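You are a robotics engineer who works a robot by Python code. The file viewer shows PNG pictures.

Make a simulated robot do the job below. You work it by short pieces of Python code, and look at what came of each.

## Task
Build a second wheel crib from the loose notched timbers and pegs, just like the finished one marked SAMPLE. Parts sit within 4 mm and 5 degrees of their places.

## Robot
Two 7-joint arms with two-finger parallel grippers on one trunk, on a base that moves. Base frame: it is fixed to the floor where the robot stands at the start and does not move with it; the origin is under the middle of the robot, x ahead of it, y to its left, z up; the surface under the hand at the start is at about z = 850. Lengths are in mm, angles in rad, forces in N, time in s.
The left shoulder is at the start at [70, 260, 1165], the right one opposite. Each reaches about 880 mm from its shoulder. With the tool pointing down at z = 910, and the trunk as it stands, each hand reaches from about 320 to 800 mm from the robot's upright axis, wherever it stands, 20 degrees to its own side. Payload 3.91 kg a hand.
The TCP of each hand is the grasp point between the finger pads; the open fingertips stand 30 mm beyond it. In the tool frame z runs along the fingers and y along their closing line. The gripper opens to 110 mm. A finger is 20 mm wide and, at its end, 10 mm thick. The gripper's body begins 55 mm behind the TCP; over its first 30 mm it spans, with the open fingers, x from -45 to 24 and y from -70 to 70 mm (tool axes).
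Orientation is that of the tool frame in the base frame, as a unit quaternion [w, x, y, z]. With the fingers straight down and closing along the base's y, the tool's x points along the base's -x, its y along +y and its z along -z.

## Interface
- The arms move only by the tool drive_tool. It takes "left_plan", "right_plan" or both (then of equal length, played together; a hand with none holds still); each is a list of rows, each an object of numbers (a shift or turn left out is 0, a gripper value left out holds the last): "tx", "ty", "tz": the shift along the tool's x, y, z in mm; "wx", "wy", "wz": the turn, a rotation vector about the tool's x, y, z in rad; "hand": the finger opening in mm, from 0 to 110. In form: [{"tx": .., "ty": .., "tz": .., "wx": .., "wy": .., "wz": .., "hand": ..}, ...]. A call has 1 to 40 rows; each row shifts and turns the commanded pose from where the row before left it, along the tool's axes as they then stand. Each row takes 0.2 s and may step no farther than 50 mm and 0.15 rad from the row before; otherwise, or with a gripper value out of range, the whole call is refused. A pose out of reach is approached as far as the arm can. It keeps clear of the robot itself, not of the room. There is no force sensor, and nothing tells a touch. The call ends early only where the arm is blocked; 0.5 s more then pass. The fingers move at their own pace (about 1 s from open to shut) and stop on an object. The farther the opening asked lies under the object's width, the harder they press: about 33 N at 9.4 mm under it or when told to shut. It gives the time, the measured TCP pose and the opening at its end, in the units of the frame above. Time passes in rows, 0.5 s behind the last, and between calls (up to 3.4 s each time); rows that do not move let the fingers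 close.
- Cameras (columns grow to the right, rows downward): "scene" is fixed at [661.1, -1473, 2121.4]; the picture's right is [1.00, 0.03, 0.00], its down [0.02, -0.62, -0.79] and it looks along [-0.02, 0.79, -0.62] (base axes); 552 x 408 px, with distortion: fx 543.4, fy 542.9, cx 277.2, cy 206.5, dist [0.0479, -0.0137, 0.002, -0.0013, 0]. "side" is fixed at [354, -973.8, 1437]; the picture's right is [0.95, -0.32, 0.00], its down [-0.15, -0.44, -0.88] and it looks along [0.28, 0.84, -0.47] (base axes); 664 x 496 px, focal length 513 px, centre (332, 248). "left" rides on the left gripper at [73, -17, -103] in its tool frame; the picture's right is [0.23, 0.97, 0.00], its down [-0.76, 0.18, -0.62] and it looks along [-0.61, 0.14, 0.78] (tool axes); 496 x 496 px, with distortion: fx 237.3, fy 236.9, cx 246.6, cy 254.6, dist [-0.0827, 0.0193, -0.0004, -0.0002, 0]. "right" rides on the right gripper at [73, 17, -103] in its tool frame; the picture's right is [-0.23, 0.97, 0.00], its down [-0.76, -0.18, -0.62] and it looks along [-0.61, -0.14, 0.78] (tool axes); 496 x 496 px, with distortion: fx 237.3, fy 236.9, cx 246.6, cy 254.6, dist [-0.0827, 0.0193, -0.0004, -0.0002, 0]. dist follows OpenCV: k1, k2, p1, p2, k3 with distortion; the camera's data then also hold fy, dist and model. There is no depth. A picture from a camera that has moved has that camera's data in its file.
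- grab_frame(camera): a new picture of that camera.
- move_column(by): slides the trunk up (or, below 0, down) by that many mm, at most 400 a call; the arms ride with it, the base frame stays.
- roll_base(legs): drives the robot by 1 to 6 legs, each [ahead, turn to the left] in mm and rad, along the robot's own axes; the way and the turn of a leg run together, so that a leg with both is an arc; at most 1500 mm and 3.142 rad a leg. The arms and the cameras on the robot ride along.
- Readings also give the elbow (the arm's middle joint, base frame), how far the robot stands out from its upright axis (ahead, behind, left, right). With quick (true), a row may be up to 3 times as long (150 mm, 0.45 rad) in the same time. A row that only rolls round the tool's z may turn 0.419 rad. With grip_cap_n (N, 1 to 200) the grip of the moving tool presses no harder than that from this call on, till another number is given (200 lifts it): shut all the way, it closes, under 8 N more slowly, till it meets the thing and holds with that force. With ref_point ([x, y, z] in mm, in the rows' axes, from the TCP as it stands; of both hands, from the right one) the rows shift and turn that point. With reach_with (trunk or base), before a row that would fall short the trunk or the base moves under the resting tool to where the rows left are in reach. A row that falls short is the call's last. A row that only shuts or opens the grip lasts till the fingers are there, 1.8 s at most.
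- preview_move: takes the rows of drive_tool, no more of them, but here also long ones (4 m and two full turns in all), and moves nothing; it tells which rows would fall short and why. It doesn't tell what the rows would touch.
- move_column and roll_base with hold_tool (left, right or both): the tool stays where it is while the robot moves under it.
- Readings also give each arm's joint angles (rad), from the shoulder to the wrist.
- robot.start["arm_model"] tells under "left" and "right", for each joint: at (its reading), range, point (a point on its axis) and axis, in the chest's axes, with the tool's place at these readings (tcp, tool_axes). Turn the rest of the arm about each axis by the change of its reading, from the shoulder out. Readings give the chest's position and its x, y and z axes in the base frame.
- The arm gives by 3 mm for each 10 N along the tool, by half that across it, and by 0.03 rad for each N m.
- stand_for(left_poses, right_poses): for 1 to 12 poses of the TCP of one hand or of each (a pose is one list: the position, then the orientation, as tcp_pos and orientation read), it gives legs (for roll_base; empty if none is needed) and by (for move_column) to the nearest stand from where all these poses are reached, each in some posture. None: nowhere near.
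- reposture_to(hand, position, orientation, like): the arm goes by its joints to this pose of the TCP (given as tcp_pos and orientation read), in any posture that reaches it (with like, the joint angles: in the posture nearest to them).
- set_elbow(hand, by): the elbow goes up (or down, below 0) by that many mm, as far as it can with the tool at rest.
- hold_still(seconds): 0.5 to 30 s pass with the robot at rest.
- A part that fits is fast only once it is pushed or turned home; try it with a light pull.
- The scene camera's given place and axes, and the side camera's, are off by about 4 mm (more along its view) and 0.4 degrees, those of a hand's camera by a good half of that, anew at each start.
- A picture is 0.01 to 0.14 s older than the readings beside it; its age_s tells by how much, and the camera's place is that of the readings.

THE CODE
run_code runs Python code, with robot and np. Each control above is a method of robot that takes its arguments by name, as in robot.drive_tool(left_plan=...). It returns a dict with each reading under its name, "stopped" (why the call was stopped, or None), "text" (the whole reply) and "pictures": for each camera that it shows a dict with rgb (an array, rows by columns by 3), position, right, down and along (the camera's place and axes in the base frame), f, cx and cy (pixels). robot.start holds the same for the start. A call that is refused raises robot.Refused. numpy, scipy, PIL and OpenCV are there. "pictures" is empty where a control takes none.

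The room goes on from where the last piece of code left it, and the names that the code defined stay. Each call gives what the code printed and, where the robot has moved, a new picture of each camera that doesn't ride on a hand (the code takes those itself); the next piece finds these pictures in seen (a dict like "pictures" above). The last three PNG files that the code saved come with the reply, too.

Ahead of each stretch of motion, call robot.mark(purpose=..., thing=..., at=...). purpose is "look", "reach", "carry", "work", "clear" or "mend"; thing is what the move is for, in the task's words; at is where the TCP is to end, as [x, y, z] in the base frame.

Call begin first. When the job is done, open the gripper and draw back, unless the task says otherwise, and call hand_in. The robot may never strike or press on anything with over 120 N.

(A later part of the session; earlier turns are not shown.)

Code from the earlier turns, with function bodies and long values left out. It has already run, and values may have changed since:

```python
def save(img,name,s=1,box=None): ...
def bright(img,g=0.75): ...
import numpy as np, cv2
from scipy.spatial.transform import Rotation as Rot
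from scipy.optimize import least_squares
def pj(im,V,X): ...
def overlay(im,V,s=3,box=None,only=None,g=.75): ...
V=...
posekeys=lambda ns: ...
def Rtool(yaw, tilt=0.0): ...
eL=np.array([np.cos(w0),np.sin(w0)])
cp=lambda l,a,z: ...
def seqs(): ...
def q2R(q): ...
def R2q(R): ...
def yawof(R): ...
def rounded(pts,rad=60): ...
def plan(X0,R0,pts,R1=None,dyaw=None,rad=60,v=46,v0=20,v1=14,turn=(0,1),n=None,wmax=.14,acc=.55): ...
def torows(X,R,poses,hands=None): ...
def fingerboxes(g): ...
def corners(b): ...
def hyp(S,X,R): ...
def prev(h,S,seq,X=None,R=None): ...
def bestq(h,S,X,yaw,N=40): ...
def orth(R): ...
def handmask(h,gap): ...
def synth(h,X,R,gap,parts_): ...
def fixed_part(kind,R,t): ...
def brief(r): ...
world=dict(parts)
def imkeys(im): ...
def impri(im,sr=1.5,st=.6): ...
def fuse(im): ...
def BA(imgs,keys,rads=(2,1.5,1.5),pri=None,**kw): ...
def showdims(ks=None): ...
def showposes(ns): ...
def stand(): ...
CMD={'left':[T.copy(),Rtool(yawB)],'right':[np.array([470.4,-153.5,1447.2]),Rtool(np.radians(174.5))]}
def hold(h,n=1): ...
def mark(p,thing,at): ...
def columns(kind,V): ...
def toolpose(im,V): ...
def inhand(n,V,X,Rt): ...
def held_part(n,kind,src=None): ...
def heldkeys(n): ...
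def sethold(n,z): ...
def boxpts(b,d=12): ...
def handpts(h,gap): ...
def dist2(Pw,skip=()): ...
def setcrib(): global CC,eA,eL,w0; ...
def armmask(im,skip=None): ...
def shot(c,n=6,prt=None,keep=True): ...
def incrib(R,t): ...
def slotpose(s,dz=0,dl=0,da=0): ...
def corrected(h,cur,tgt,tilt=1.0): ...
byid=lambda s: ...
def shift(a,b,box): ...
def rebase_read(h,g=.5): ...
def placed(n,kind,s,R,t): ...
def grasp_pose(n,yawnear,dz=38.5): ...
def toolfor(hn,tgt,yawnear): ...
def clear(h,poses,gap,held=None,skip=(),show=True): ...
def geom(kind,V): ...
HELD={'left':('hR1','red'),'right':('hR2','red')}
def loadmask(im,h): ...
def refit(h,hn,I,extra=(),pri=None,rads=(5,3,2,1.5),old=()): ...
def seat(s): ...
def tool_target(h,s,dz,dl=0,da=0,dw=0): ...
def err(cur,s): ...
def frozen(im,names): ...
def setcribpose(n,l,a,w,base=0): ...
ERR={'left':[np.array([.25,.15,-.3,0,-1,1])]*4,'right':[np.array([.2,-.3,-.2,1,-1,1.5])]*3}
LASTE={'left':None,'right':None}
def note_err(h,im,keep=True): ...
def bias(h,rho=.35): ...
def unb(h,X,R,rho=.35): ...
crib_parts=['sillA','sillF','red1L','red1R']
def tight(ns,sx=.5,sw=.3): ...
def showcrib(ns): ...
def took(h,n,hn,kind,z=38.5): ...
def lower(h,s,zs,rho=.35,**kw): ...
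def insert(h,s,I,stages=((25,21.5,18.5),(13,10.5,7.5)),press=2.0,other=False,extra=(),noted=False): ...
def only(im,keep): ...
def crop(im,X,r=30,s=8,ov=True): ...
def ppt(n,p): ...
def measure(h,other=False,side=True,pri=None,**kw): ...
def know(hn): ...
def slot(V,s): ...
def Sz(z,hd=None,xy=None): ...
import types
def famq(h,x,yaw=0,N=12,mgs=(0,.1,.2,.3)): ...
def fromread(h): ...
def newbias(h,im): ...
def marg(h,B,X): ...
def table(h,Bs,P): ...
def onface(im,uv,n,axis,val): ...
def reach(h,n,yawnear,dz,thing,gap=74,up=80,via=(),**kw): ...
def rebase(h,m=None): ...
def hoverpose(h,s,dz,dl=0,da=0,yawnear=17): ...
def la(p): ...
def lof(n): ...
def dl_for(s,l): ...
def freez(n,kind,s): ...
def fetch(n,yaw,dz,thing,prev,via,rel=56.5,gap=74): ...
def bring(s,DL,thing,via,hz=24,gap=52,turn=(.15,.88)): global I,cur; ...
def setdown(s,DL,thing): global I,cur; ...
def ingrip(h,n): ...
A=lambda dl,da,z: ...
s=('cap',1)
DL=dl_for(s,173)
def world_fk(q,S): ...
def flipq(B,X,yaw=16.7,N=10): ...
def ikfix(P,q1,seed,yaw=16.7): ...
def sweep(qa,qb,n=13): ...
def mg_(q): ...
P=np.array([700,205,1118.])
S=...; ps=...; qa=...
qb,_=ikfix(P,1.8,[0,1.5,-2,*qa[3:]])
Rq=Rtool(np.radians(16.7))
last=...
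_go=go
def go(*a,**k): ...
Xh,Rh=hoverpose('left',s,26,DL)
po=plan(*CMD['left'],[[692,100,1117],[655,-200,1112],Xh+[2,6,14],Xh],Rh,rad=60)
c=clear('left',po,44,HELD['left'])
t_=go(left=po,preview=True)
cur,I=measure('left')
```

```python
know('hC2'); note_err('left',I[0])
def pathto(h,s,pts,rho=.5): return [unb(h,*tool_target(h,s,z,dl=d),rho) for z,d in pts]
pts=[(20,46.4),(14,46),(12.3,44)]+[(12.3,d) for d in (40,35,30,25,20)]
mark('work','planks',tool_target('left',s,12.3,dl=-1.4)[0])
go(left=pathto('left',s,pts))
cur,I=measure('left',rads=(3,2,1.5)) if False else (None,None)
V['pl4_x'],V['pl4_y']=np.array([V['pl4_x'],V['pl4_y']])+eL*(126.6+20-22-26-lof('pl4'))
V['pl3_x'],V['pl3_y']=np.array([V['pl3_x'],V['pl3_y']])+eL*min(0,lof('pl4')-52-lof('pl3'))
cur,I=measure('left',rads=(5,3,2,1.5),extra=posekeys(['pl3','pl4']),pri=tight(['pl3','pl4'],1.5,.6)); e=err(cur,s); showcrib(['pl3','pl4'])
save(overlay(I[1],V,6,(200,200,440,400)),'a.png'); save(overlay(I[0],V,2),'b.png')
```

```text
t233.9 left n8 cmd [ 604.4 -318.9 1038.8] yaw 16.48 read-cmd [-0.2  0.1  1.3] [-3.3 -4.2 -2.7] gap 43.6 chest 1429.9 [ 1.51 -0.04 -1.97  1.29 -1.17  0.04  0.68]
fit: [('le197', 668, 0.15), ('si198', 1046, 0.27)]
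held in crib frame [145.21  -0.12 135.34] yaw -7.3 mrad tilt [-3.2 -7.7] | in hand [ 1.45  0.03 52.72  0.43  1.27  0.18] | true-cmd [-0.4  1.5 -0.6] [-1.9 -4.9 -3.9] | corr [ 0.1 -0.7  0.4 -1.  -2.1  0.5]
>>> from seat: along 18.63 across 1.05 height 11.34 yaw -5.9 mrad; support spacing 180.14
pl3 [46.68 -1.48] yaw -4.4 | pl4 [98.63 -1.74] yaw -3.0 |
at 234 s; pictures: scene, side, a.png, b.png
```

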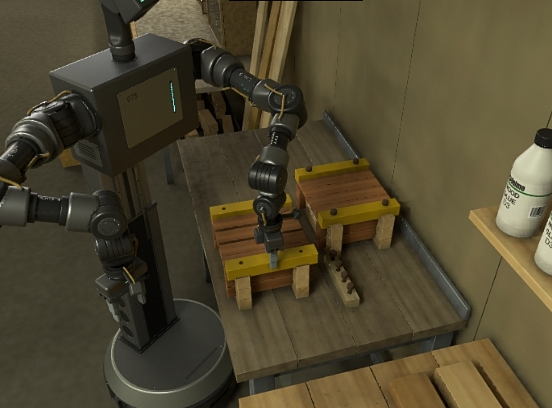

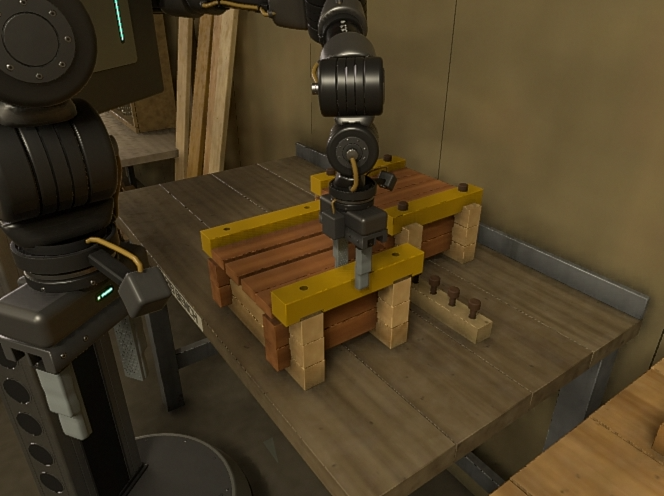

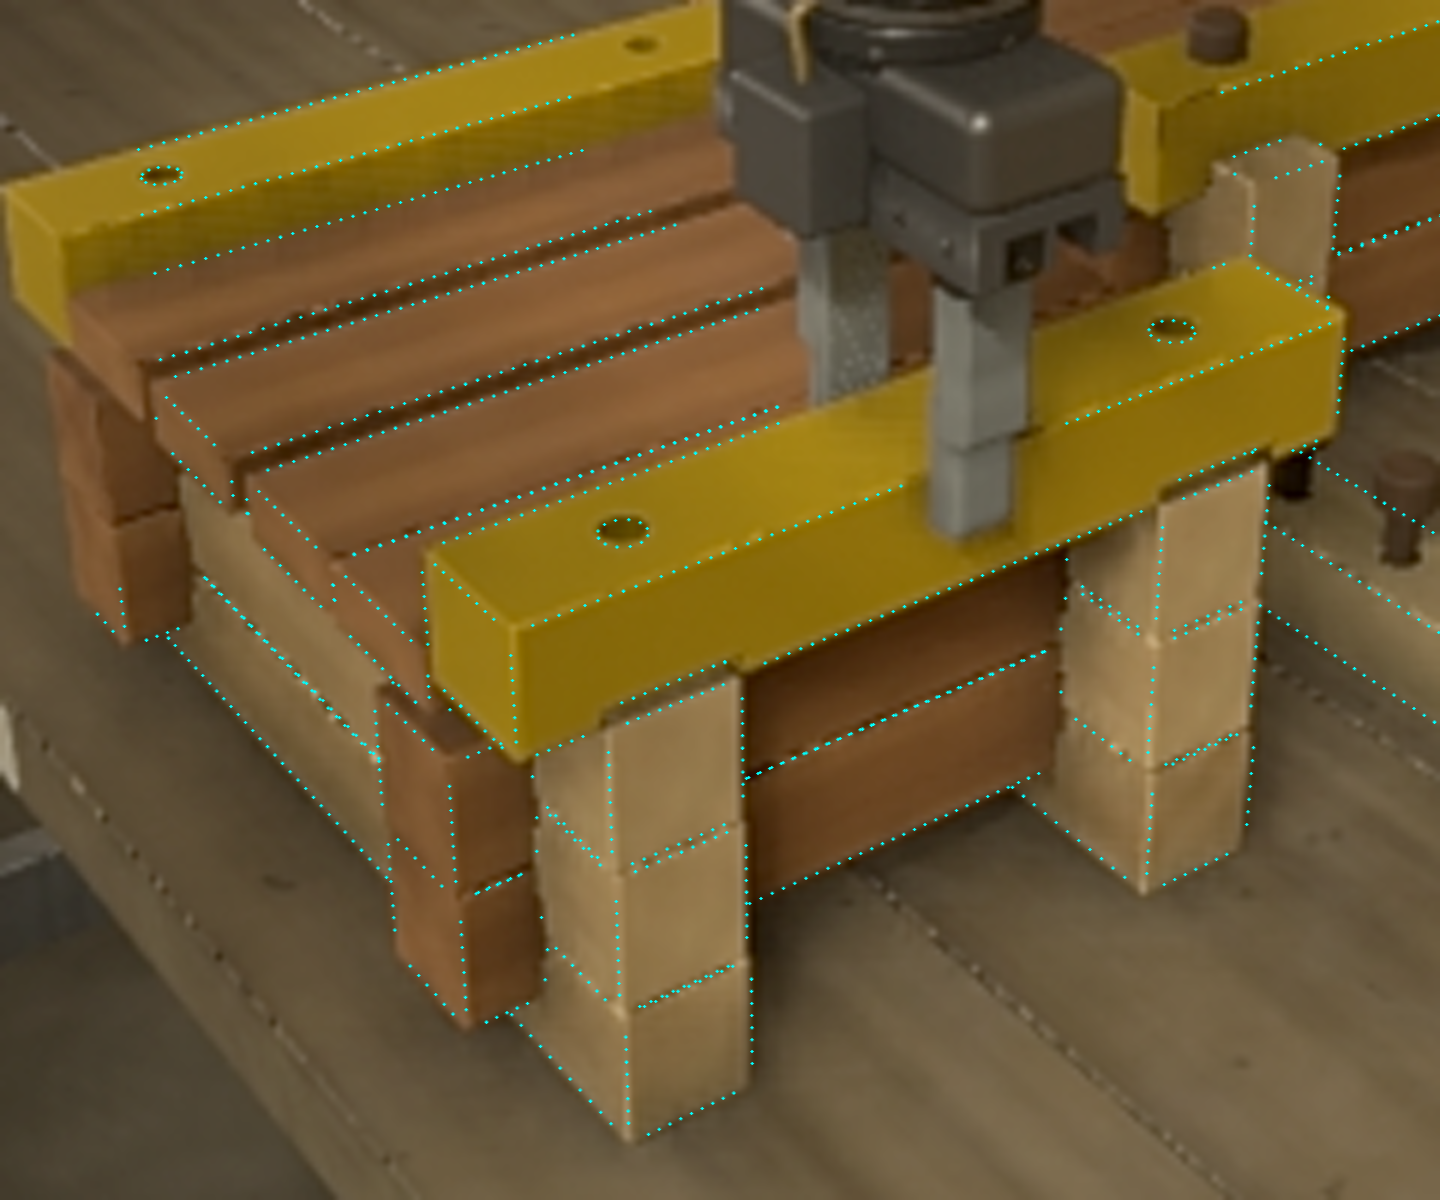

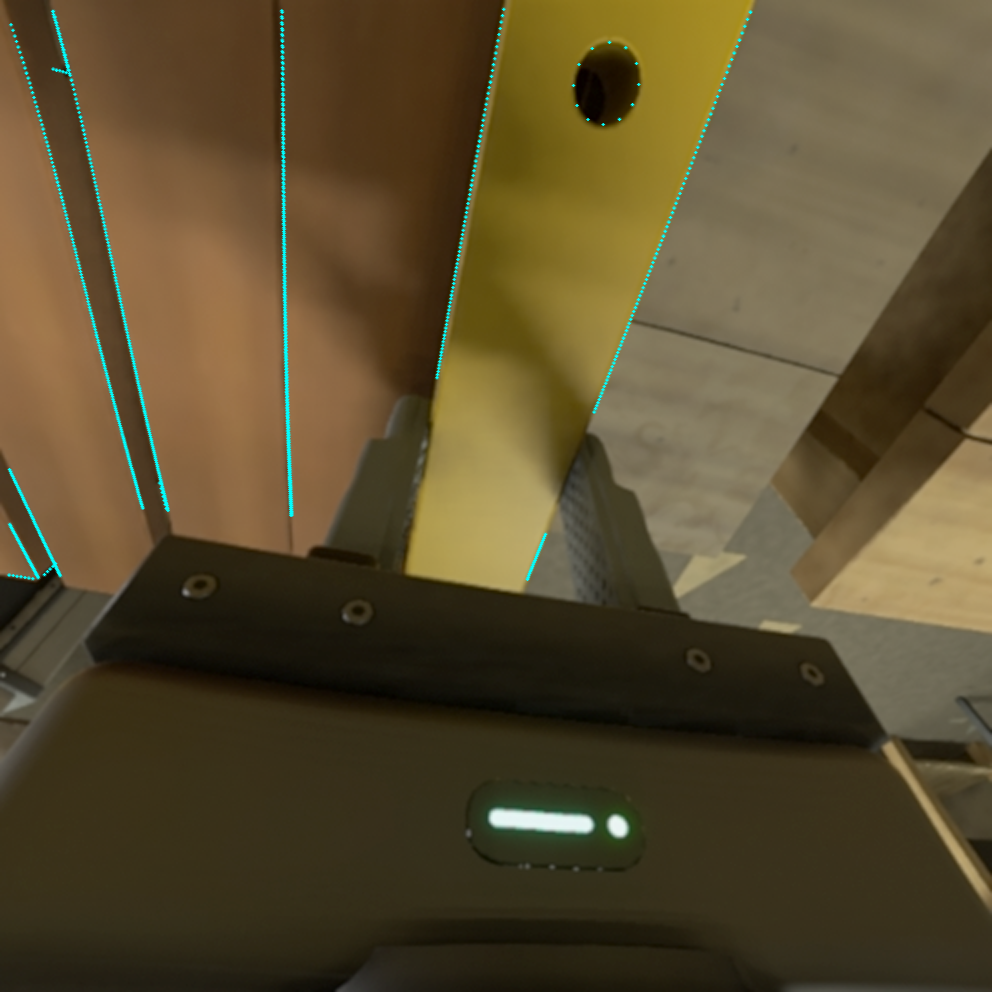

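```python
e0=note_err('left',I[0]); ERR['left'][-1]=LASTE['left']=np.r_[-.3,.7,.4,-2,-3,-3]
go(left=pathto('left',s,[(12.3,d) for d in (15.5,11,6.5,2.5,0,-1.6)]))
def shiftl(n,l): V[n+'_x'],V[n+'_y']=np.array([V[n+'_x'],V[n+'_y']])+eL*(l-lof(n))
for n,l in(('pl4',77.2),('pl3',25.2),('pl2',-26.8)): shiftl(n,l)
ns=['pl2','pl3','pl4']
cur,I=measure('left',rads=(4,3,2,1.5),extra=posekeys(ns),pri=tight(ns,1.,.5)); e=err(cur,s); showcrib(ns)
save(overlay(I[1],V,6,(200,200,440,400)),'a.png'); save(overlay(I[0],V,2),'b.png')
```

```text
t235.5 left n6 cmd [ 597.8 -298.8 1038.8] yaw 16.68 read-cmd [-0.4 -0.6 -0.1] [-3.4 -1.8 -0. ] gap 43.6 chest 1429.9 [ 1.51  0.01 -1.95  1.4  -1.18  0.    0.73]
fit: [('le199', 734, 0.2), ('si200', 1073, 0.25)]
held in crib frame [125.23  -0.59 135.79] yaw -0.8 mrad tilt [-2.  0.] | in hand [ 1.36  0.05 52.98  0.35  0.81 -0.41] | true-cmd [0.4 0.6 0.1] [-3.9 -1.4 -1.5] | corr [-0.5 -1.3  1.8 -0.2 -0.1 -1. ]
>>> from seat: along -1.36 across 0.59 height 11.78 yaw 0.7 mrad; support spacing 180.14
pl2 [-25.72  -0.39] yaw -3.0 | pl3 [26.34 -1.31] yaw 3.3 | pl4 [78.22 -1.55] yaw 2.7 |
at 236 s; pictures: scene, side, a.png, b.png
```

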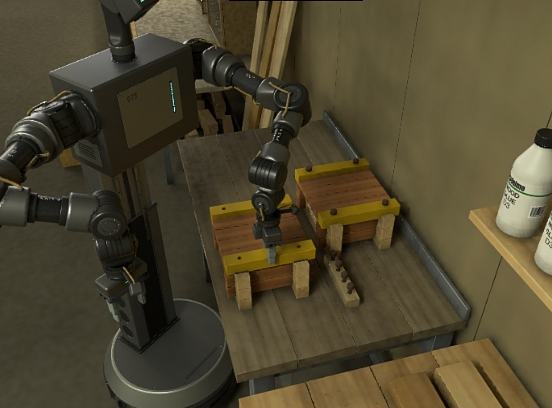

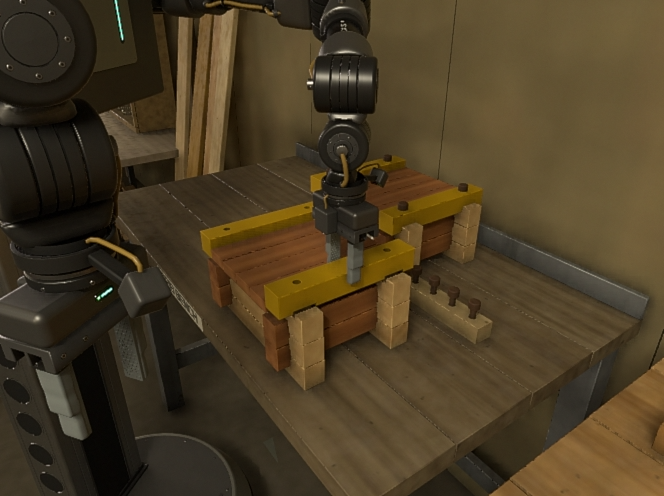

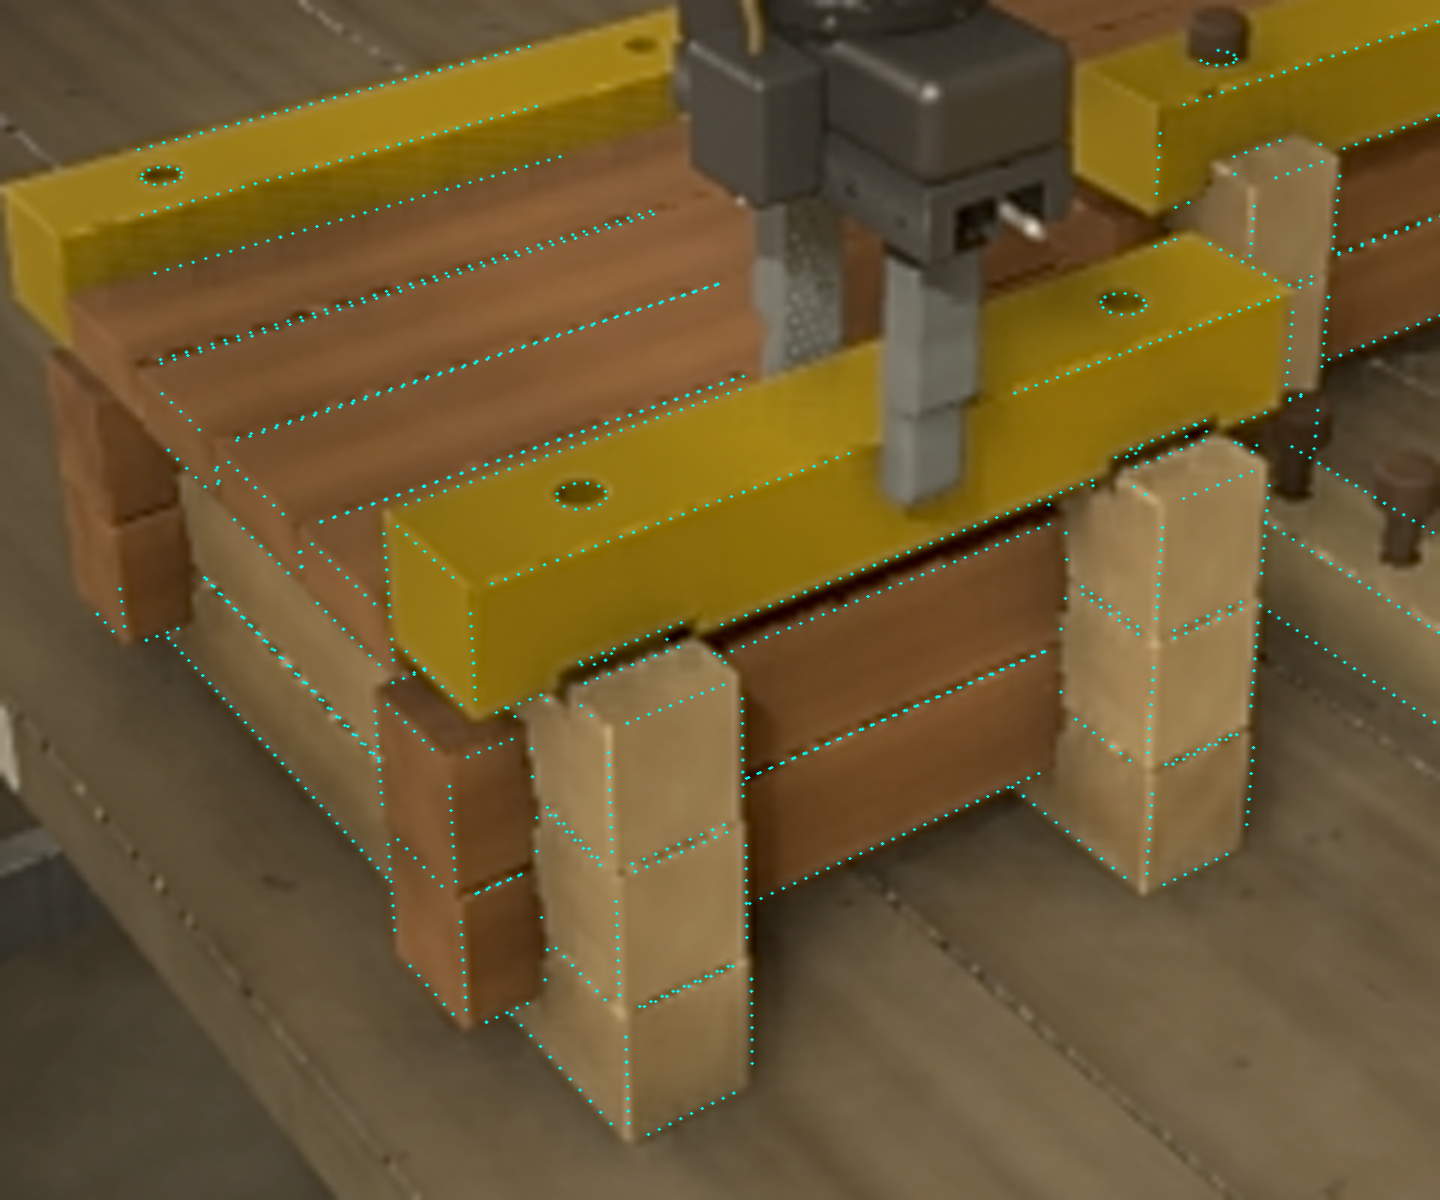

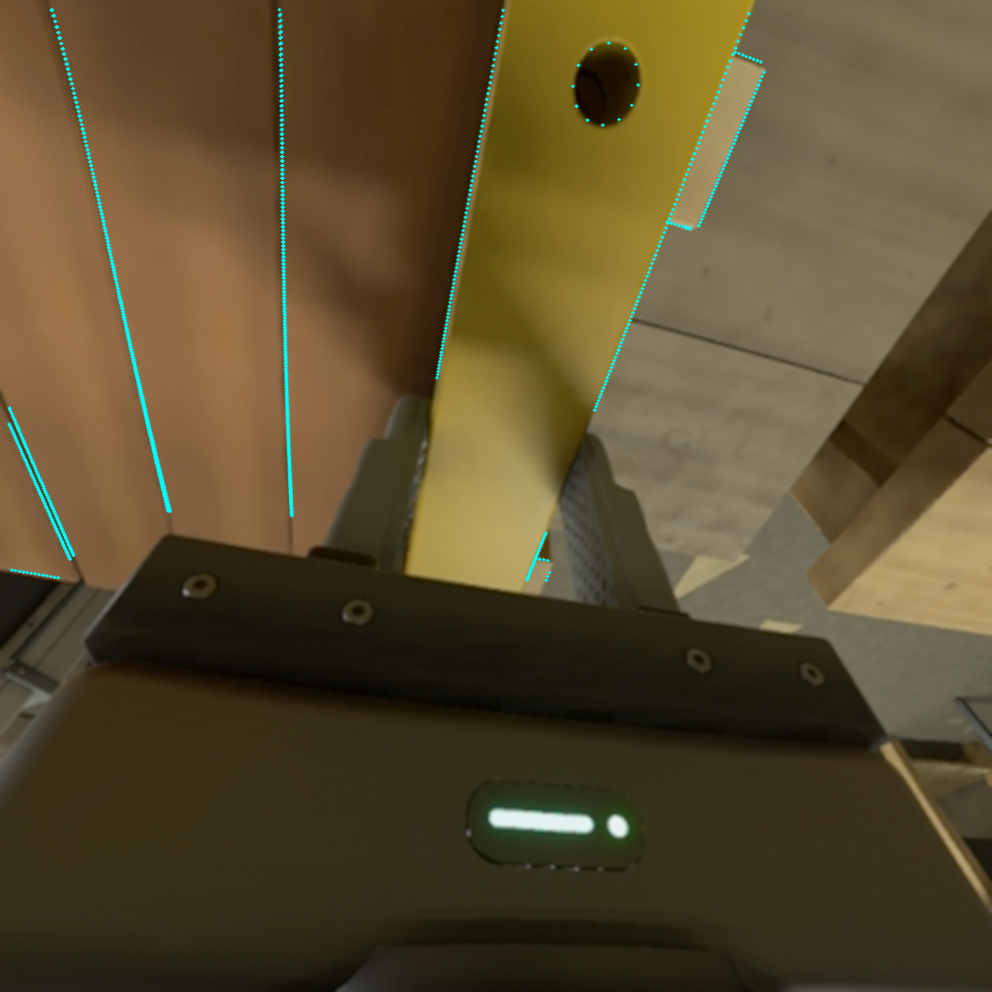

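```python
note_err('left',I[0])
mark('carry','right cap',tool_target('left',s,0)[0])
go(left=pathto('left',s,[(9,-1.4),(6,-1.2),(3.6,-.7),(.6,-.2)]))
cur,I=measure('left',rads=(3,2,1.5)); e=err(cur,s)
save(overlay(I[1],V,6,(200,200,440,400)),'a.png'); save(overlay(I[0],V,5,(220,0,420,140)),'b.png')
```

```text
t236.7 left n4 cmd [ 597.9 -300.1 1027.5] yaw 16.62 read-cmd [ 0.   0.3 -0.6] [-1.   1.4  3.1] gap 43.6 chest 1429.9 [ 1.49  0.   -1.96  1.37 -1.17 -0.    0.72]
fit: [('le201', 765, 0.2), ('si202', 1042, 0.24)]
held in crib frame [126.3   -0.82 124.35] yaw 0.5 mrad tilt [1.9 3.2] | in hand [ 1.24 -0.04 52.36  0.25 -0.65 -0.18] | true-cmd [ 0.8  0.5 -0.6] [-1.8  2.1  1.2] | corr [-0.7 -1.1  1.6  0.3 -0.9 -0.8]
>>> from seat: along -0.28 across 0.35 height 0.35 yaw 2.0 mrad; support spacing 180.14
at 237 s; pictures: scene, side, a.png, b.png
```

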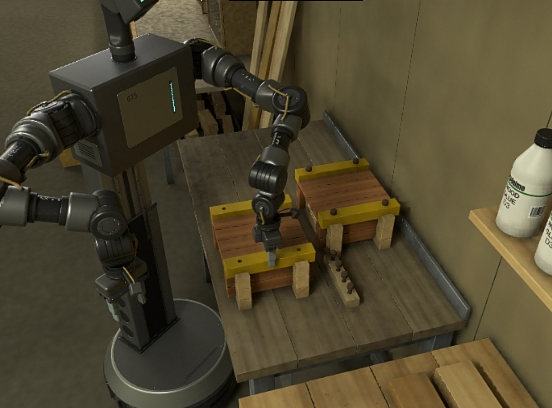

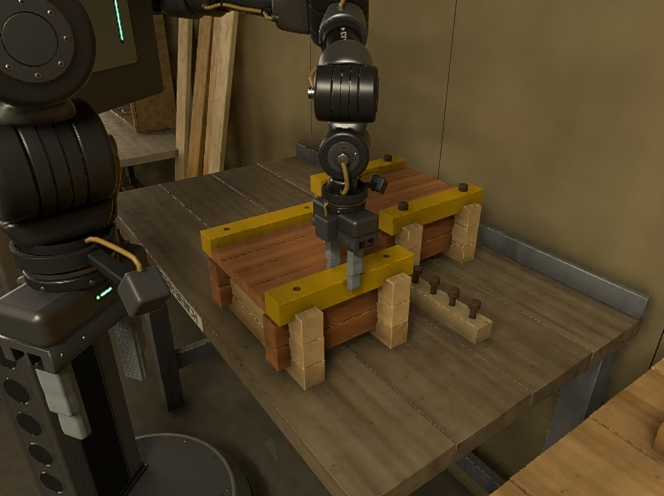

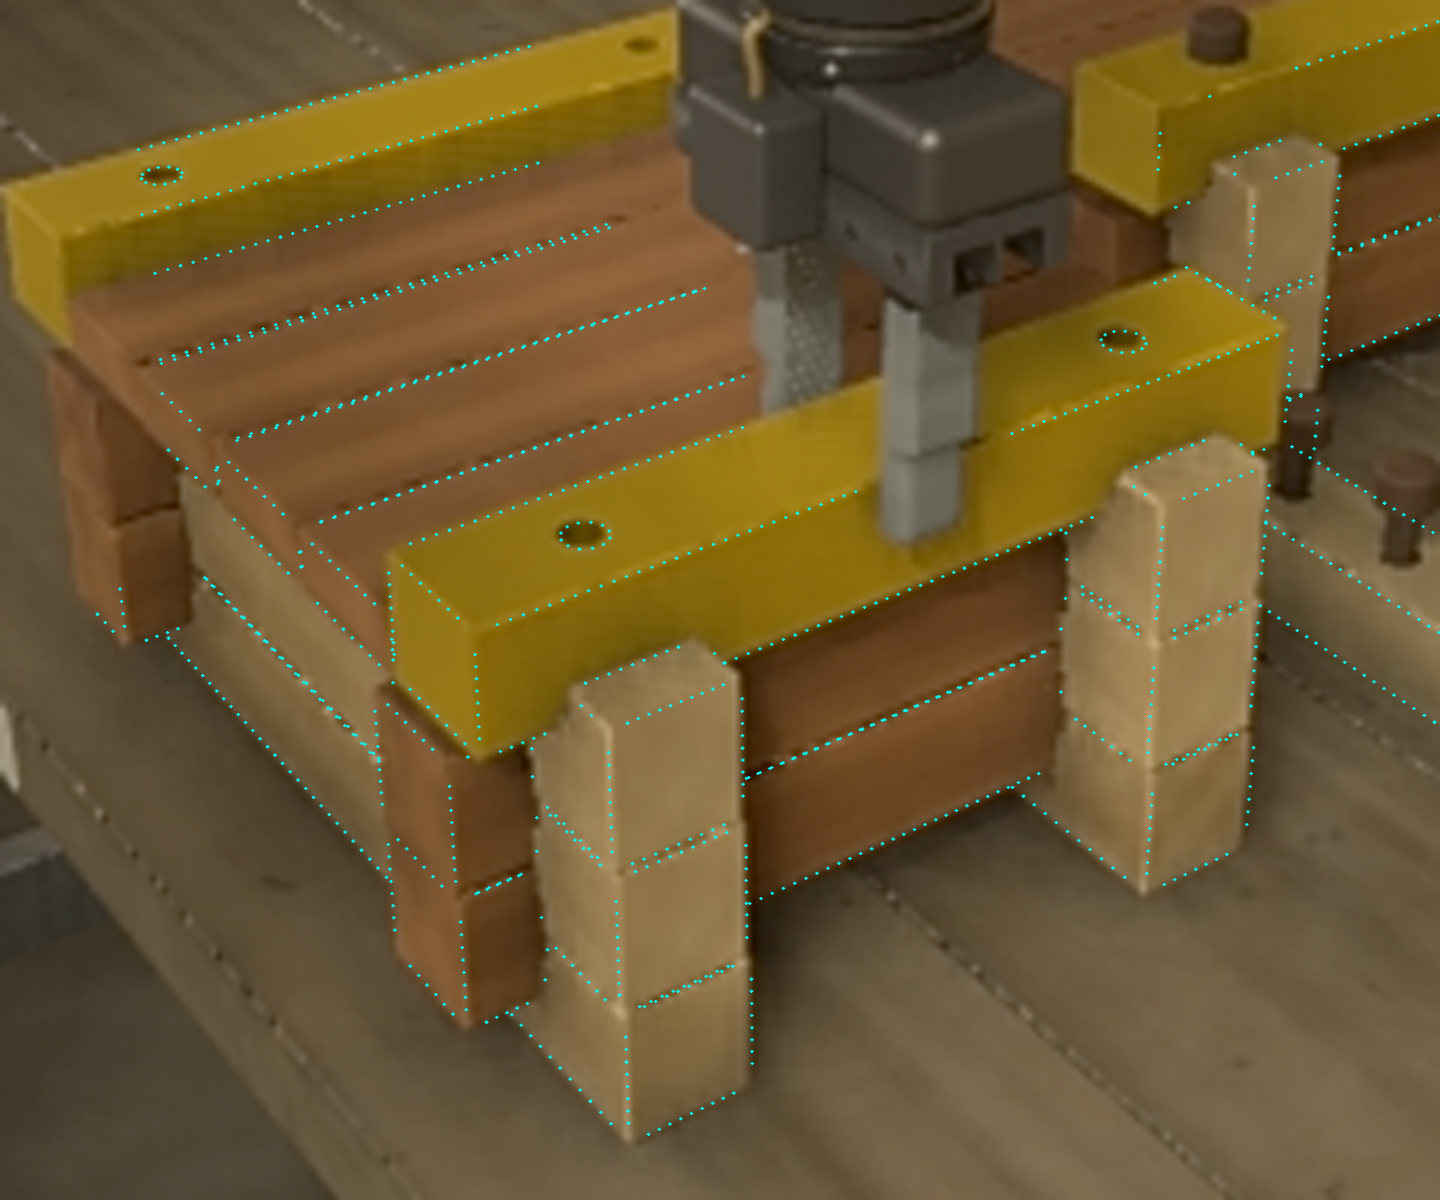

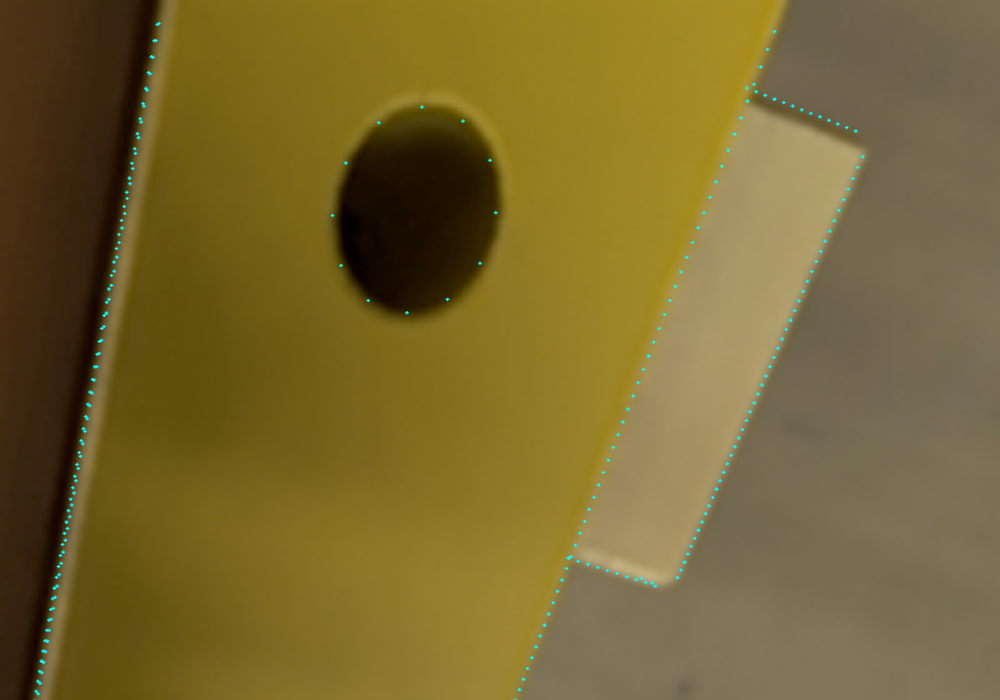

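```python
placed('capR','cap',s,*cur); crib_parts.append('capR'); freez('capR','cap',('cap',1)); V['capR_z']=.3
Rb,tb=world['blk']['pose'](V,None); ub=Rb[:,0]
PG=[np.r_[(tb+ub*d)[:2],918] for d in(-75,-25,25,75)]; print(np.round(PG,1))
HO={'RF':cp(126.6,89,0),'RN':cp(126.6,-91,0),'LF':cp(-128,90,0),'LN':cp(-128,-90,0)}
P={'P%d'%(i+1):np.r_[p[:2],936] for i,p in enumerate(PG)}
for k,p in HO.items(): P[k+'h']=np.r_[p[:2],1106]; P[k]=np.r_[p[:2],1042]
table('right',[(159.5,-27,hd,z) for hd,z in((12,1428),(8,1428),(8,1390),(3,1428),(0,1428),(-3,1428),(-3,1360),(-6,1428),(-6,1340))],P)
ims=[byid(i) for i in('ri124','ri140','ri127','ri126','si145')]
tiles=[]
for im in ims:
    for p in PG:
        uv=pj(im,V,np.array([p-[0,0,14]]))[0]; r=36 if im['cam']!='side' else 18
        M=np.array([[r/120,0,uv[0]-r],[0,r/120,uv[1]-r]]); import cv2
        tiles.append(cv2.warpAffine(np.asarray(bright(im['rgb'])).astype(np.uint8),M,(240,240),flags=cv2.INTER_CUBIC|cv2.WARP_INVERSE_MAP))
save(np.vstack([np.hstack(tiles[4*i:4*i+4]) for i in range(len(ims))]),'a.png')
```

```text
[[ 797.9 -177.8  918. ]
 [ 812.4 -225.6  918. ]
 [ 827.  -273.5  918. ]
 [ 841.6 -321.3  918. ]]
                                 P1       P2       P3       P4      RFh       RF      RNh       RN      LFh       LF      LNh       LN
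(160, -27, 12, 1428)            0.3      0.3      0.3      0.3      0.3      0.3       -1     0.05      0.3      0.3       -1      0.1
(160, -27, 8, 1428)             0.3      0.3      0.3      0.3      0.3      0.3        0      0.1      0.3      0.3        0     0.15
(160, -27, 8, 1390)             0.3      0.3      0.3      0.3      0.3      0.3       -1     0.05      0.3      0.3       -1     0.05
(160, -27, 3, 1428)             0.3      0.3      0.3        0      0.3      0.3     0.05     0.15      0.3      0.3      0.1      0.2
(160, -27, 0, 1428)             0.3      0.2        0       -1      0.3      0.3      0.1      0.2      0.3      0.3      0.1      0.2
(160, -27, -3, 1428)           0.05       -1       -1       -1      0.3      0.3     0.15      0.2      0.3      0.3     0.15      0.2
(160, -27, -3, 1360)            0.3      0.3      0.2       -1      0.3      0.3     0.05     0.15      0.3      0.3      0.1     0.15
(160, -27, -6, 1428)             -1       -1       -1       -1      0.3      0.3      0.2      0.3      0.2      0.2      0.2      0.2
(160, -27, -6, 1340)            0.2      0.2        0       -1      0.3      0.3      0.1     0.15      0.2      0.2      0.1     0.15
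at 237 s; pictures: a.png
```

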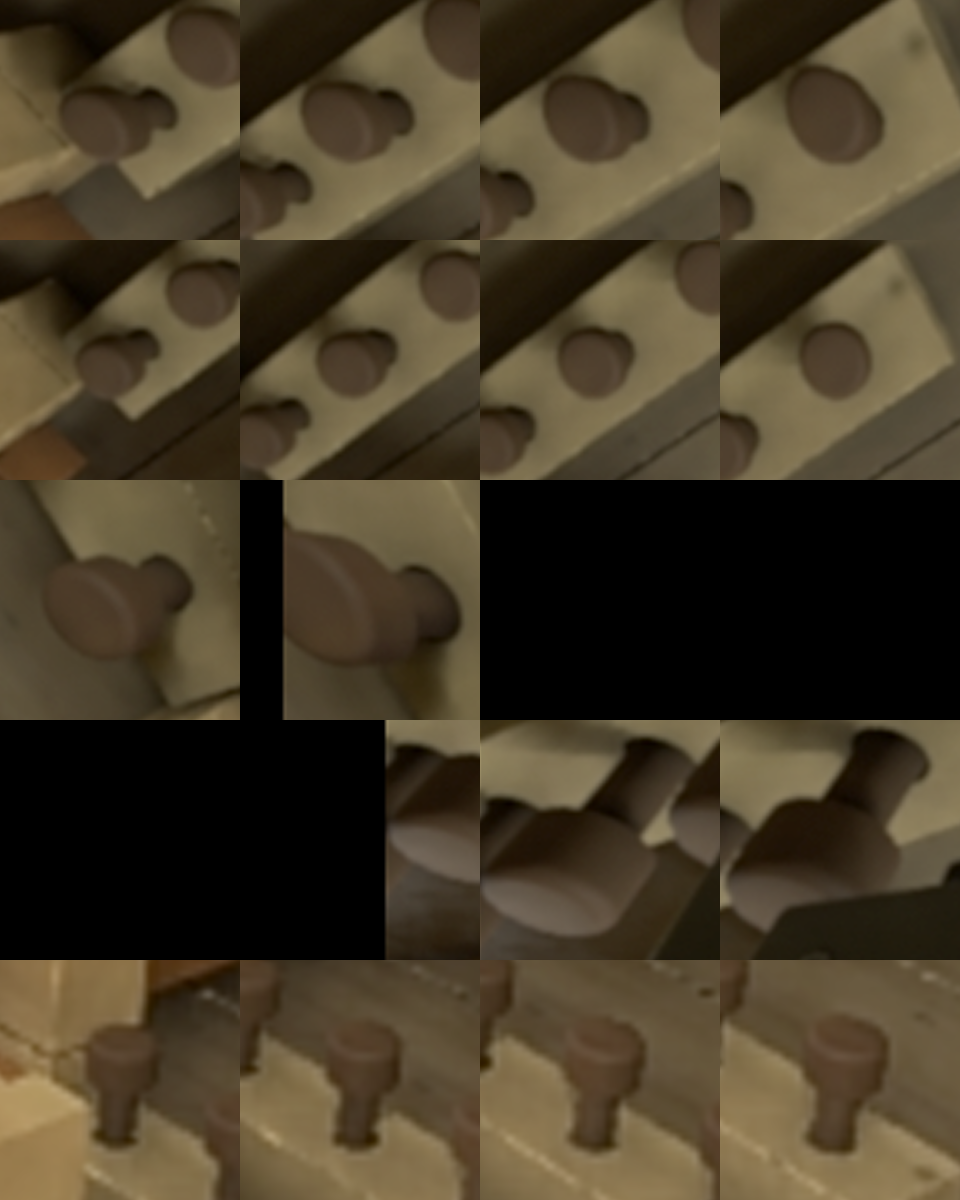

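```python
from scipy.spatial import ConvexHull
from scipy.ndimage import map_coordinates, gaussian_filter
from matplotlib.path import Path as MP
```

```text
Traceback (most recent call last):
  File "code137", line 3, in <module>
    from matplotlib.path import Path as MP
ModuleNotFoundError: No module named 'matplotlib'
at 237 s; pictures: none, as the robot has not moved
```

```python
im=byid('ri124'); print({k:(getattr(v,'shape',None),getattr(v,'dtype',None)) for k,v in im.items() if hasattr(v,'shape')}); print(im['mask'].mean(),im['mask'][450,250],im['mask'][50,250])
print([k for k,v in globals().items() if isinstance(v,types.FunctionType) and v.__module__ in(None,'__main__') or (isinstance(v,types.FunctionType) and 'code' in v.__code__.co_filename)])
```

```text
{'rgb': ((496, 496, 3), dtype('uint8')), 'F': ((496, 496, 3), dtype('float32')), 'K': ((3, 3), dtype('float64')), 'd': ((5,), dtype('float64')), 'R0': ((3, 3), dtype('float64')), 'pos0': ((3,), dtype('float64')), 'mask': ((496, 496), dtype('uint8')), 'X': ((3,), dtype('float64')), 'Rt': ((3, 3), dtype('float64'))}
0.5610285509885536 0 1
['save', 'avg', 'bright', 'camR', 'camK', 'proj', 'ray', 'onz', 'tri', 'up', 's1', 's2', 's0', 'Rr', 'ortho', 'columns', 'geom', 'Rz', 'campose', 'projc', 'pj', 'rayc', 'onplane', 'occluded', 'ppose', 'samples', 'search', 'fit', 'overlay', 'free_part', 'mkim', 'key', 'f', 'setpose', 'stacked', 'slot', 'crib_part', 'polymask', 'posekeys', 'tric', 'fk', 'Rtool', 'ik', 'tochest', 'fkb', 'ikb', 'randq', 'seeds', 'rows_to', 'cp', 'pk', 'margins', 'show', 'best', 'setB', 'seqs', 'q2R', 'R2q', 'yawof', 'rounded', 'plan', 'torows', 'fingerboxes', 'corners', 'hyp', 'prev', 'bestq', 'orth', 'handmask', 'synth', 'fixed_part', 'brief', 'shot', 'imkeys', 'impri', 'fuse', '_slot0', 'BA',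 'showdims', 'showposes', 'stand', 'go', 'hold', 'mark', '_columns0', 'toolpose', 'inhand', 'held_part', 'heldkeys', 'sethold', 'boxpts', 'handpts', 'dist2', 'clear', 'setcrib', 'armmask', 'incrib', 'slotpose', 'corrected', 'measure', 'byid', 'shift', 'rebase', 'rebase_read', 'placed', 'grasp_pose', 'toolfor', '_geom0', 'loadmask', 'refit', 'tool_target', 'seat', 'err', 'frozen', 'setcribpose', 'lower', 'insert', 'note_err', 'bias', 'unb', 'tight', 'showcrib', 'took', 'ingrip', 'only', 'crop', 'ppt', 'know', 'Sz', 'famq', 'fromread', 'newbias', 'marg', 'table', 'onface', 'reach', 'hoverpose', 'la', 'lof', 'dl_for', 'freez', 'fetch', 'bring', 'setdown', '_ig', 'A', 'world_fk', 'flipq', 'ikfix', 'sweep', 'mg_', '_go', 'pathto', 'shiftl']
at 237 s; pictures: none, as the robot has not moved
```

```python
import cv2
PD=dict(Rh=11.,Hh=14.,Rs=6.,L=62.,fil=1.5,ch=2.,cr=1.5)
TH=np.linspace(0,2*np.pi,48,endpoint=False)
def rings(D):   # (radius, depth below head top)
    return [[(D['Rh']-D['fil'],0),(D['Rh']-.3*D['fil'],.3*D['fil']),(D['Rh'],D['fil']),(D['Rh'],D['Hh'])],[(D['Rs'],D['Hh']),(D['Rs'],D['L']-D['ch']),(D['Rs']-D['cr'],D['L'])]]
def pegpts(pose,D):
    R,t=pose; return [np.vstack([np.c_[r*np.cos(TH),r*np.sin(TH),np.full(len(TH),-d)] for r,d in g])@R.T+t for g in rings(D)]
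def outline(im,pose,D,zcut=None,step=1.5,usehead=True):
    Ps=pegpts(pose,D); U=[pj(im,V,p) for p in Ps]; H=[ConvexHull(u).vertices for u in U]; out=[]
    polys=[u[h].astype(np.float32) for u,h in zip(U,H)]
    for k in ((0,1) if usehead else (1,)):
        h=H[k]; c=U[k].mean(0); acc=0.
        for i,j in zip(h,np.roll(h,-1)):
            d=U[k][j]-U[k][i]; L=np.linalg.norm(d); n=np.array([d[1],-d[0]])/L; n*=np.sign(n@(U[k][i]-c))
            while acc<L:
                t=acc/L; p=U[k][i]+t*d; z=Ps[k][i,2]*(1-t)+Ps[k][j,2]*t; acc+=step
                if cv2.pointPolygonTest(polys[1-k],(float(p[0]),float(p[1])),True)>-1.5: continue
                if zcut is not None and z<zcut: continue
                x,y=int(round(p[0])),int(round(p[1]))
                if not(4<x<im['rgb'].shape[1]-5 and 4<y<im['rgb'].shape[0]-5): continue
                m=im.get('pmask',im.get('mask') if im['cam'] in('left','right') else None)
                if m is not None and not m[y,x]: continue
                out.append((k,i,j,t,p,n))
            acc-=L
    return out
def edges(im,p,n,rad):
    if 'G' not in im: im['G']=gaussian_filter(im['rgb'].astype(float),(.6,.6,0))
    ts=np.arange(-rad-1,rad+1.01,.25); Q=p[:,None]+ts[None,:,None]*n[:,None]
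    C=np.stack([map_coordinates(im['G'][...,c],[Q[...,1],Q[...,0]],order=1) for c in range(3)],-1)
    g=np.linalg.norm(C[:,4:]-C[:,:-4],axis=-1); tt=ts[2:-2]; i=g[:,1:-1].argmax(1)+1; r=np.arange(len(p))
    a,b,c=g[r,i-1],g[r,i],g[r,i+1]; ok=(b>=a)&(b>=c)&(b>5); den=np.minimum(a-2*b+c,-1e-6)
    return tt[i]+.25*np.clip(.5*(a-c)/den,-.5,.5),np.where(ok,np.minimum(b/18,1),0)
def pegfit(obs,x0,sig,rads=(4,2.5,1.5,1.5),verbose=True):
    """obs: list of (im, f(x,im)->(pose,D), zcut, usehead); x0, sig: dicts"""
    ks=list(x0); m=np.array([x0[k] for k in ks],float); sg=np.array([sig[k] for k in ks],float); x=m.copy()
    for rad in rads:
        M=[]
        for im,f,zc,uh in obs:
            o=outline(im,*f(dict(zip(ks,x)),im),zc,usehead=uh)
            if len(o)<4: continue
            p=np.array([a[4] for a in o]); n=np.array([a[5] for a in o]); d,w=edges(im,p,n,rad if im['cam'] in('left','right') else min(rad,2.))
            off=np.array([0 if a[0]==0 else 4*len(TH) for a in o])
            M.append((im,f,np.array([a[1] for a in o])+off,np.array([a[2] for a in o])+off,np.array([a[3] for a in o]),p+d[:,None]*n,n,w))
        def res(x,raw=False):
            out=[]; X=dict(zip(ks,x))
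            for im,f,i,j,t,q,n,w in M:
                U=pj(im,V,np.vstack(pegpts(*f(X,im)))); out.append(((U[i]*(1-t[:,None])+U[j]*t[:,None]-q)*n).sum(1)*w)
            return out if raw else np.r_[np.concatenate(out)/.5,(x-m)/sg]
        r=least_squares(res,x,loss='soft_l1',x_scale=sg); x=r.x
    sd=np.sqrt(np.diag(np.linalg.inv(r.jac.T@r.jac)))
    if verbose: print('pegfit',[(a[0]['id'],len(e),round(float(np.sqrt((e**2).mean())),2)) for a,e in zip(M,res(x,True))])
    return dict(zip(ks,x)),dict(zip(ks,sd))
def pegpose(x,y,z,a,b): return Rot.from_rotvec([a*1e-3,b*1e-3,0]).as_matrix(),np.array([x,y,z])
def pegtile(im,pose,D,zcut=None,r=36,px=360,dz=14,extra=()):
    uv=pj(im,V,np.array([pose[1]+pose[0]@[0,0,-dz]]))[0]; k=2*r/px; M=np.array([[k,0,uv[0]-r],[0,k,uv[1]-r]])
    T=cv2.warpAffine(np.asarray(bright(im['rgb'])).astype(np.uint8),M,(px,px),flags=cv2.INTER_CUBIC|cv2.WARP_INVERSE_MAP)
    for p,c in [(a[4],(0,255,255)) for a in outline(im,pose,D,zcut,step=2)]+[(p,(255,0,255)) for p in extra]:
        cv2.circle(T,tuple(int(round(v)) for v in (p-uv+r)/k),1,c,-1)
    return T
ims=[byid(i) for i in('ri124','ri140','ri127','ri126','si145')]
x0={'z':918,'Rh':11,'Hh':14,'Rs':6}; sg={'z':3,'Rh':1,'Hh':2,'Rs':1}
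for i,p in enumerate(PG):
    x0.update({'x%d'%i:p[0],'y%d'%i:p[1],'a%d'%i:0,'b%d'%i:0}); sg.update({'x%d'%i:2,'y%d'%i:2,'a%d'%i:25,'b%d'%i:25})
def fblk(i): return lambda X,im:(pegpose(X['x%d'%i],X['y%d'%i],X['z'],X['a%d'%i],X['b%d'%i]),dict(PD,Rh=X['Rh'],Hh=X['Hh'],Rs=X['Rs']))
XP,SP=pegfit([(im,fblk(i),888,True) for im in ims for i in range(4) if not(im['id']=='ri126' and i<2)],x0,sg)
print({k:(round(XP[k],1),round(SP[k],1)) for k in XP})
save(np.vstack([np.hstack([pegtile(im,*fblk(i)(XP,im),888,r=36 if im['cam']!='side' else 18,px=280) for i in range(4)]) for im in ims]),'a.png')
```

```text
pegfit [('ri124', 44, 0.36), ('ri124', 45, 0.35), ('ri124', 47, 0.26), ('ri124', 50, 0.19), ('ri140', 34, 0.26), ('ri140', 36, 0.23), ('ri140', 36, 0.18), ('ri140', 39, 0.19), ('ri127', 59, 0.13), ('ri127', 44, 0.32), ('ri126', 85, 0.26), ('ri126', 55, 0.32), ('si145', 23, 0.33), ('si145', 23, 0.41), ('si145', 24, 0.32), ('si145', 25, 0.21)]
{'z': (np.float64(918.3), np.float64(0.1)), 'Rh': (np.float64(10.8), np.float64(0.0)), 'Hh': (np.float64(13.2), np.float64(0.2)), 'Rs': (np.float64(5.8), np.float64(0.1)), 'x0': (np.float64(798.0), np.float64(0.2)), 'y0': (np.float64(-177.5), np.float64(0.2)), 'a0': (np.float64(-3.2), np.float64(20.2)), 'b0': (np.float64(-3.9), np.float64(16.5)), 'x1': (np.float64(812.9), np.float64(0.2)), 'y1': (np.float64(-225.7), np.float64(0.2)), 'a1': (np.float64(19.0), np.float64(21.6)), 'b1': (np.float64(2.9), np.float64(15.8)), 'x2': (np.float64(827.6), np.float64(0.1)), 'y2': (np.float64(-273.9), np.float64(0.1)), 'a2': (np.float64(60.4), np.float64(11.2)), 'b2': (np.float64(24.9), np.float64(8.4)), 'x3': (np.float64(842.1), np.float64(0.1)), 'y3': (np.float64(-321.4), np.float64(0.1)), 'a3': (np.float64(23.0), np.float64(10.0)), 'b3': (np.float64(7.7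), np.float64(8.4))}
at 237 s; pictures: a.png
```

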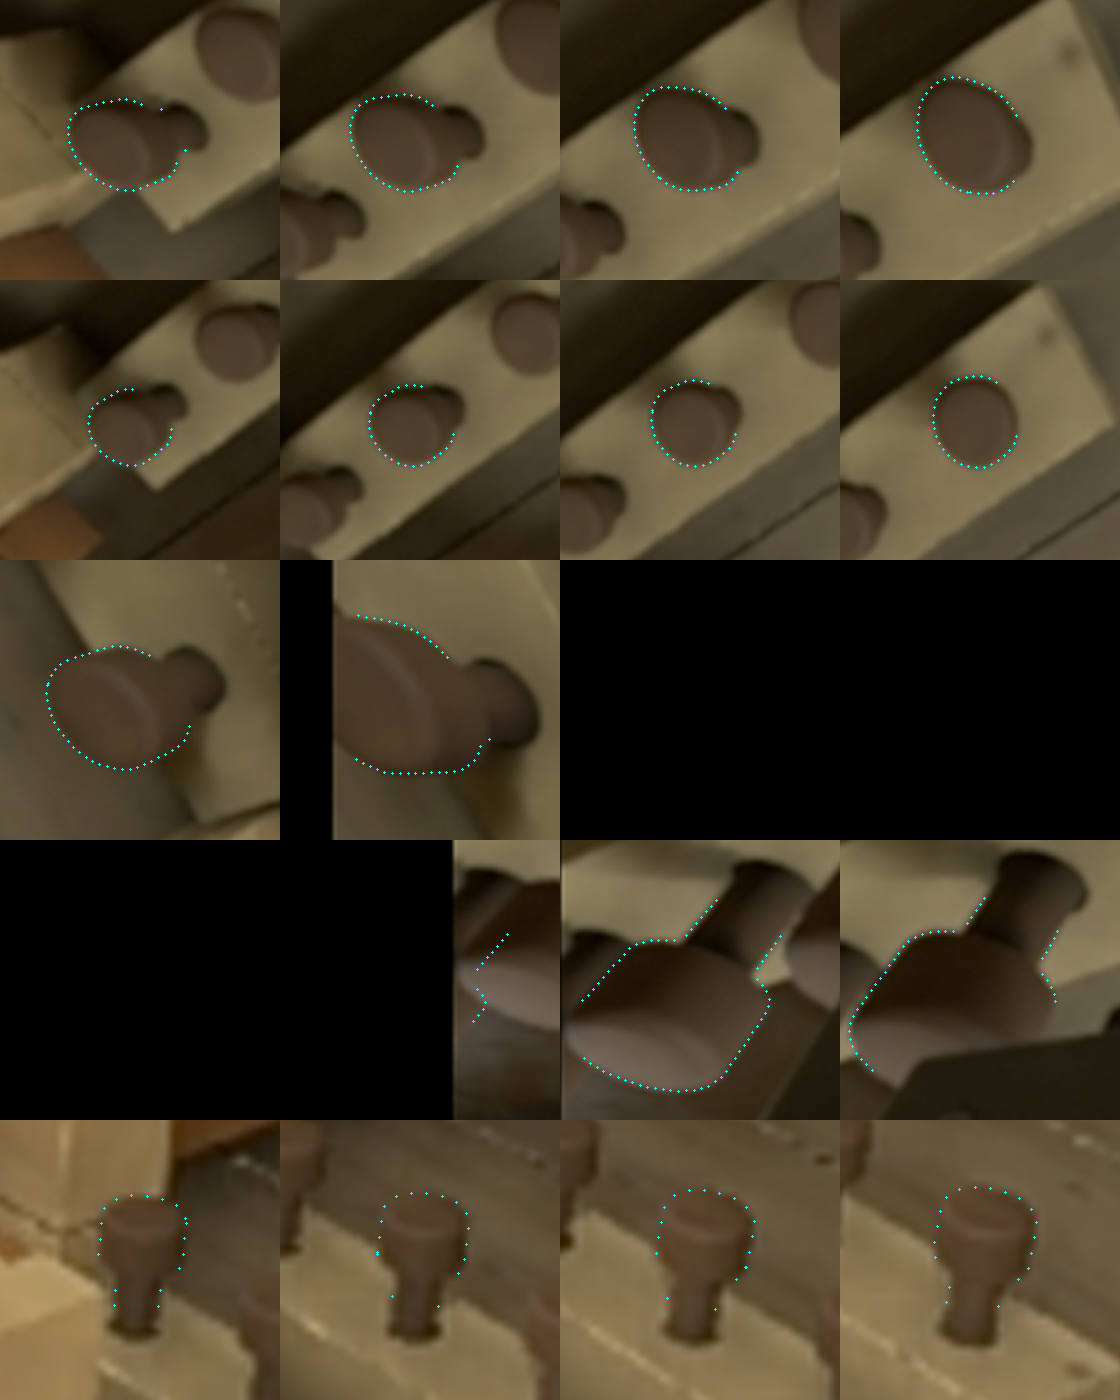

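```python
PD.update(Rh=10.85,Hh=13.6,Rs=5.9)
PG=[np.array([XP['x%d'%i],XP['y%d'%i],918.3]) for i in range(4)]
HELD['left']=None
X0,R0=CMD['left']; XL=np.array([651,-91,1118.])
pl=plan(X0,R0,[X0+[0,0,60],XL],R0,rad=45); c=clear('left',pl,60); assert min(c[1:])>20
mark('clear','right cap',XL); last=robot.drive_tool(left_plan=[dict(hand=60)])
go(left=pl)
mark('reach','first peg',[620,-397,1139])
last=robot.roll_base(legs=[[0,np.radians(5.5)-stand()[2]]]); print(last['text'])
fromread('left'); fromread('right')
le=shot('left'); ri=shot('right'); si=shot('side'); sc=shot('scene')
ns=['capL','capR','pl1','pl2','pl3','pl4']
BA([le,ri,si,sc],posekeys(ns),pri=tight(ns,.7,.3),rads=(5,3,2,1.5)); showcrib(ns)
newbias('right',ri); save(overlay(ri,V,2),'a.png'); save(overlay(le,V,2),'b.png')
```

```text
clear left capR:12 capR:40 capR:53 capR:62 capR:84 capL:82 capL:76 capL:76
t239.7 left n8 cmd [ 651.  -91. 1118.] yaw 16.62 read-cmd [-0.2 -0.2  0.7] [-1.   1.4  3.1] gap 59.6 chest 1431.5 [ 1.72  0.58 -2.    2.1  -1.2  -0.06  0.82]
t: 242.2
left_tcp_pos: [573.6, 242.3, 1119.2]
left_orientation: [-0.001, 0.877, 0.481, -0.001]
left_finger_gap: 59.6
left_joint angles: [1.723, 0.578, -2.002, 2.101, -1.204, -0.061, 0.817]
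left_elbow: [512.9, 451.2, 1471.5]
right_tcp_pos: [618.0, -386.1, 1138.4]
right_orientation: [0.001, 1.0, 0.019, -0.001]
right_finger_gap: 61.8
right_joint angles: [1.888, 1.03, -2.145, 2.101, -1.232, -0.007, -0.487]
right_elbow: [496.3, -565.8, 1483.6]
trunk travel left (down, up): [-943.0, -3.0]
robot x, y, heading: [158.3, -26.3, 0.098]
stands out: [520.0, 284.0, 517.0, 651.0]
chest position: [159.6, -29.6, 1432.0]
chest axes: [[0.9951, 0.0993, 0.0], [-0.0993, 0.9951, 0.0009], [0.0001, -0.0009, 1.0]]
fit: [('le203', 867, 0.3), ('ri204', 920, 0.13), ('si205', 1287, 0.23), ('sc206', 746, 0.21)]
capL [-128.69   -0.14] yaw -3.4 | capR [126.48  -1.35] yaw 3.3 | pl1 [-80.72   0.8 ] yaw -1.9 | pl2 [-26.04  -0.51] yaw -1.8 | pl3 [26.05 -1.19] yaw 2.8 | pl4 [77.95 -1.48] yaw 2.5 | 
right true-cmd [-0.3  0.8  0.1 -0.1  1.9 -0.9]
at 242 s; pictures: scene, side, a.png, b.png
```

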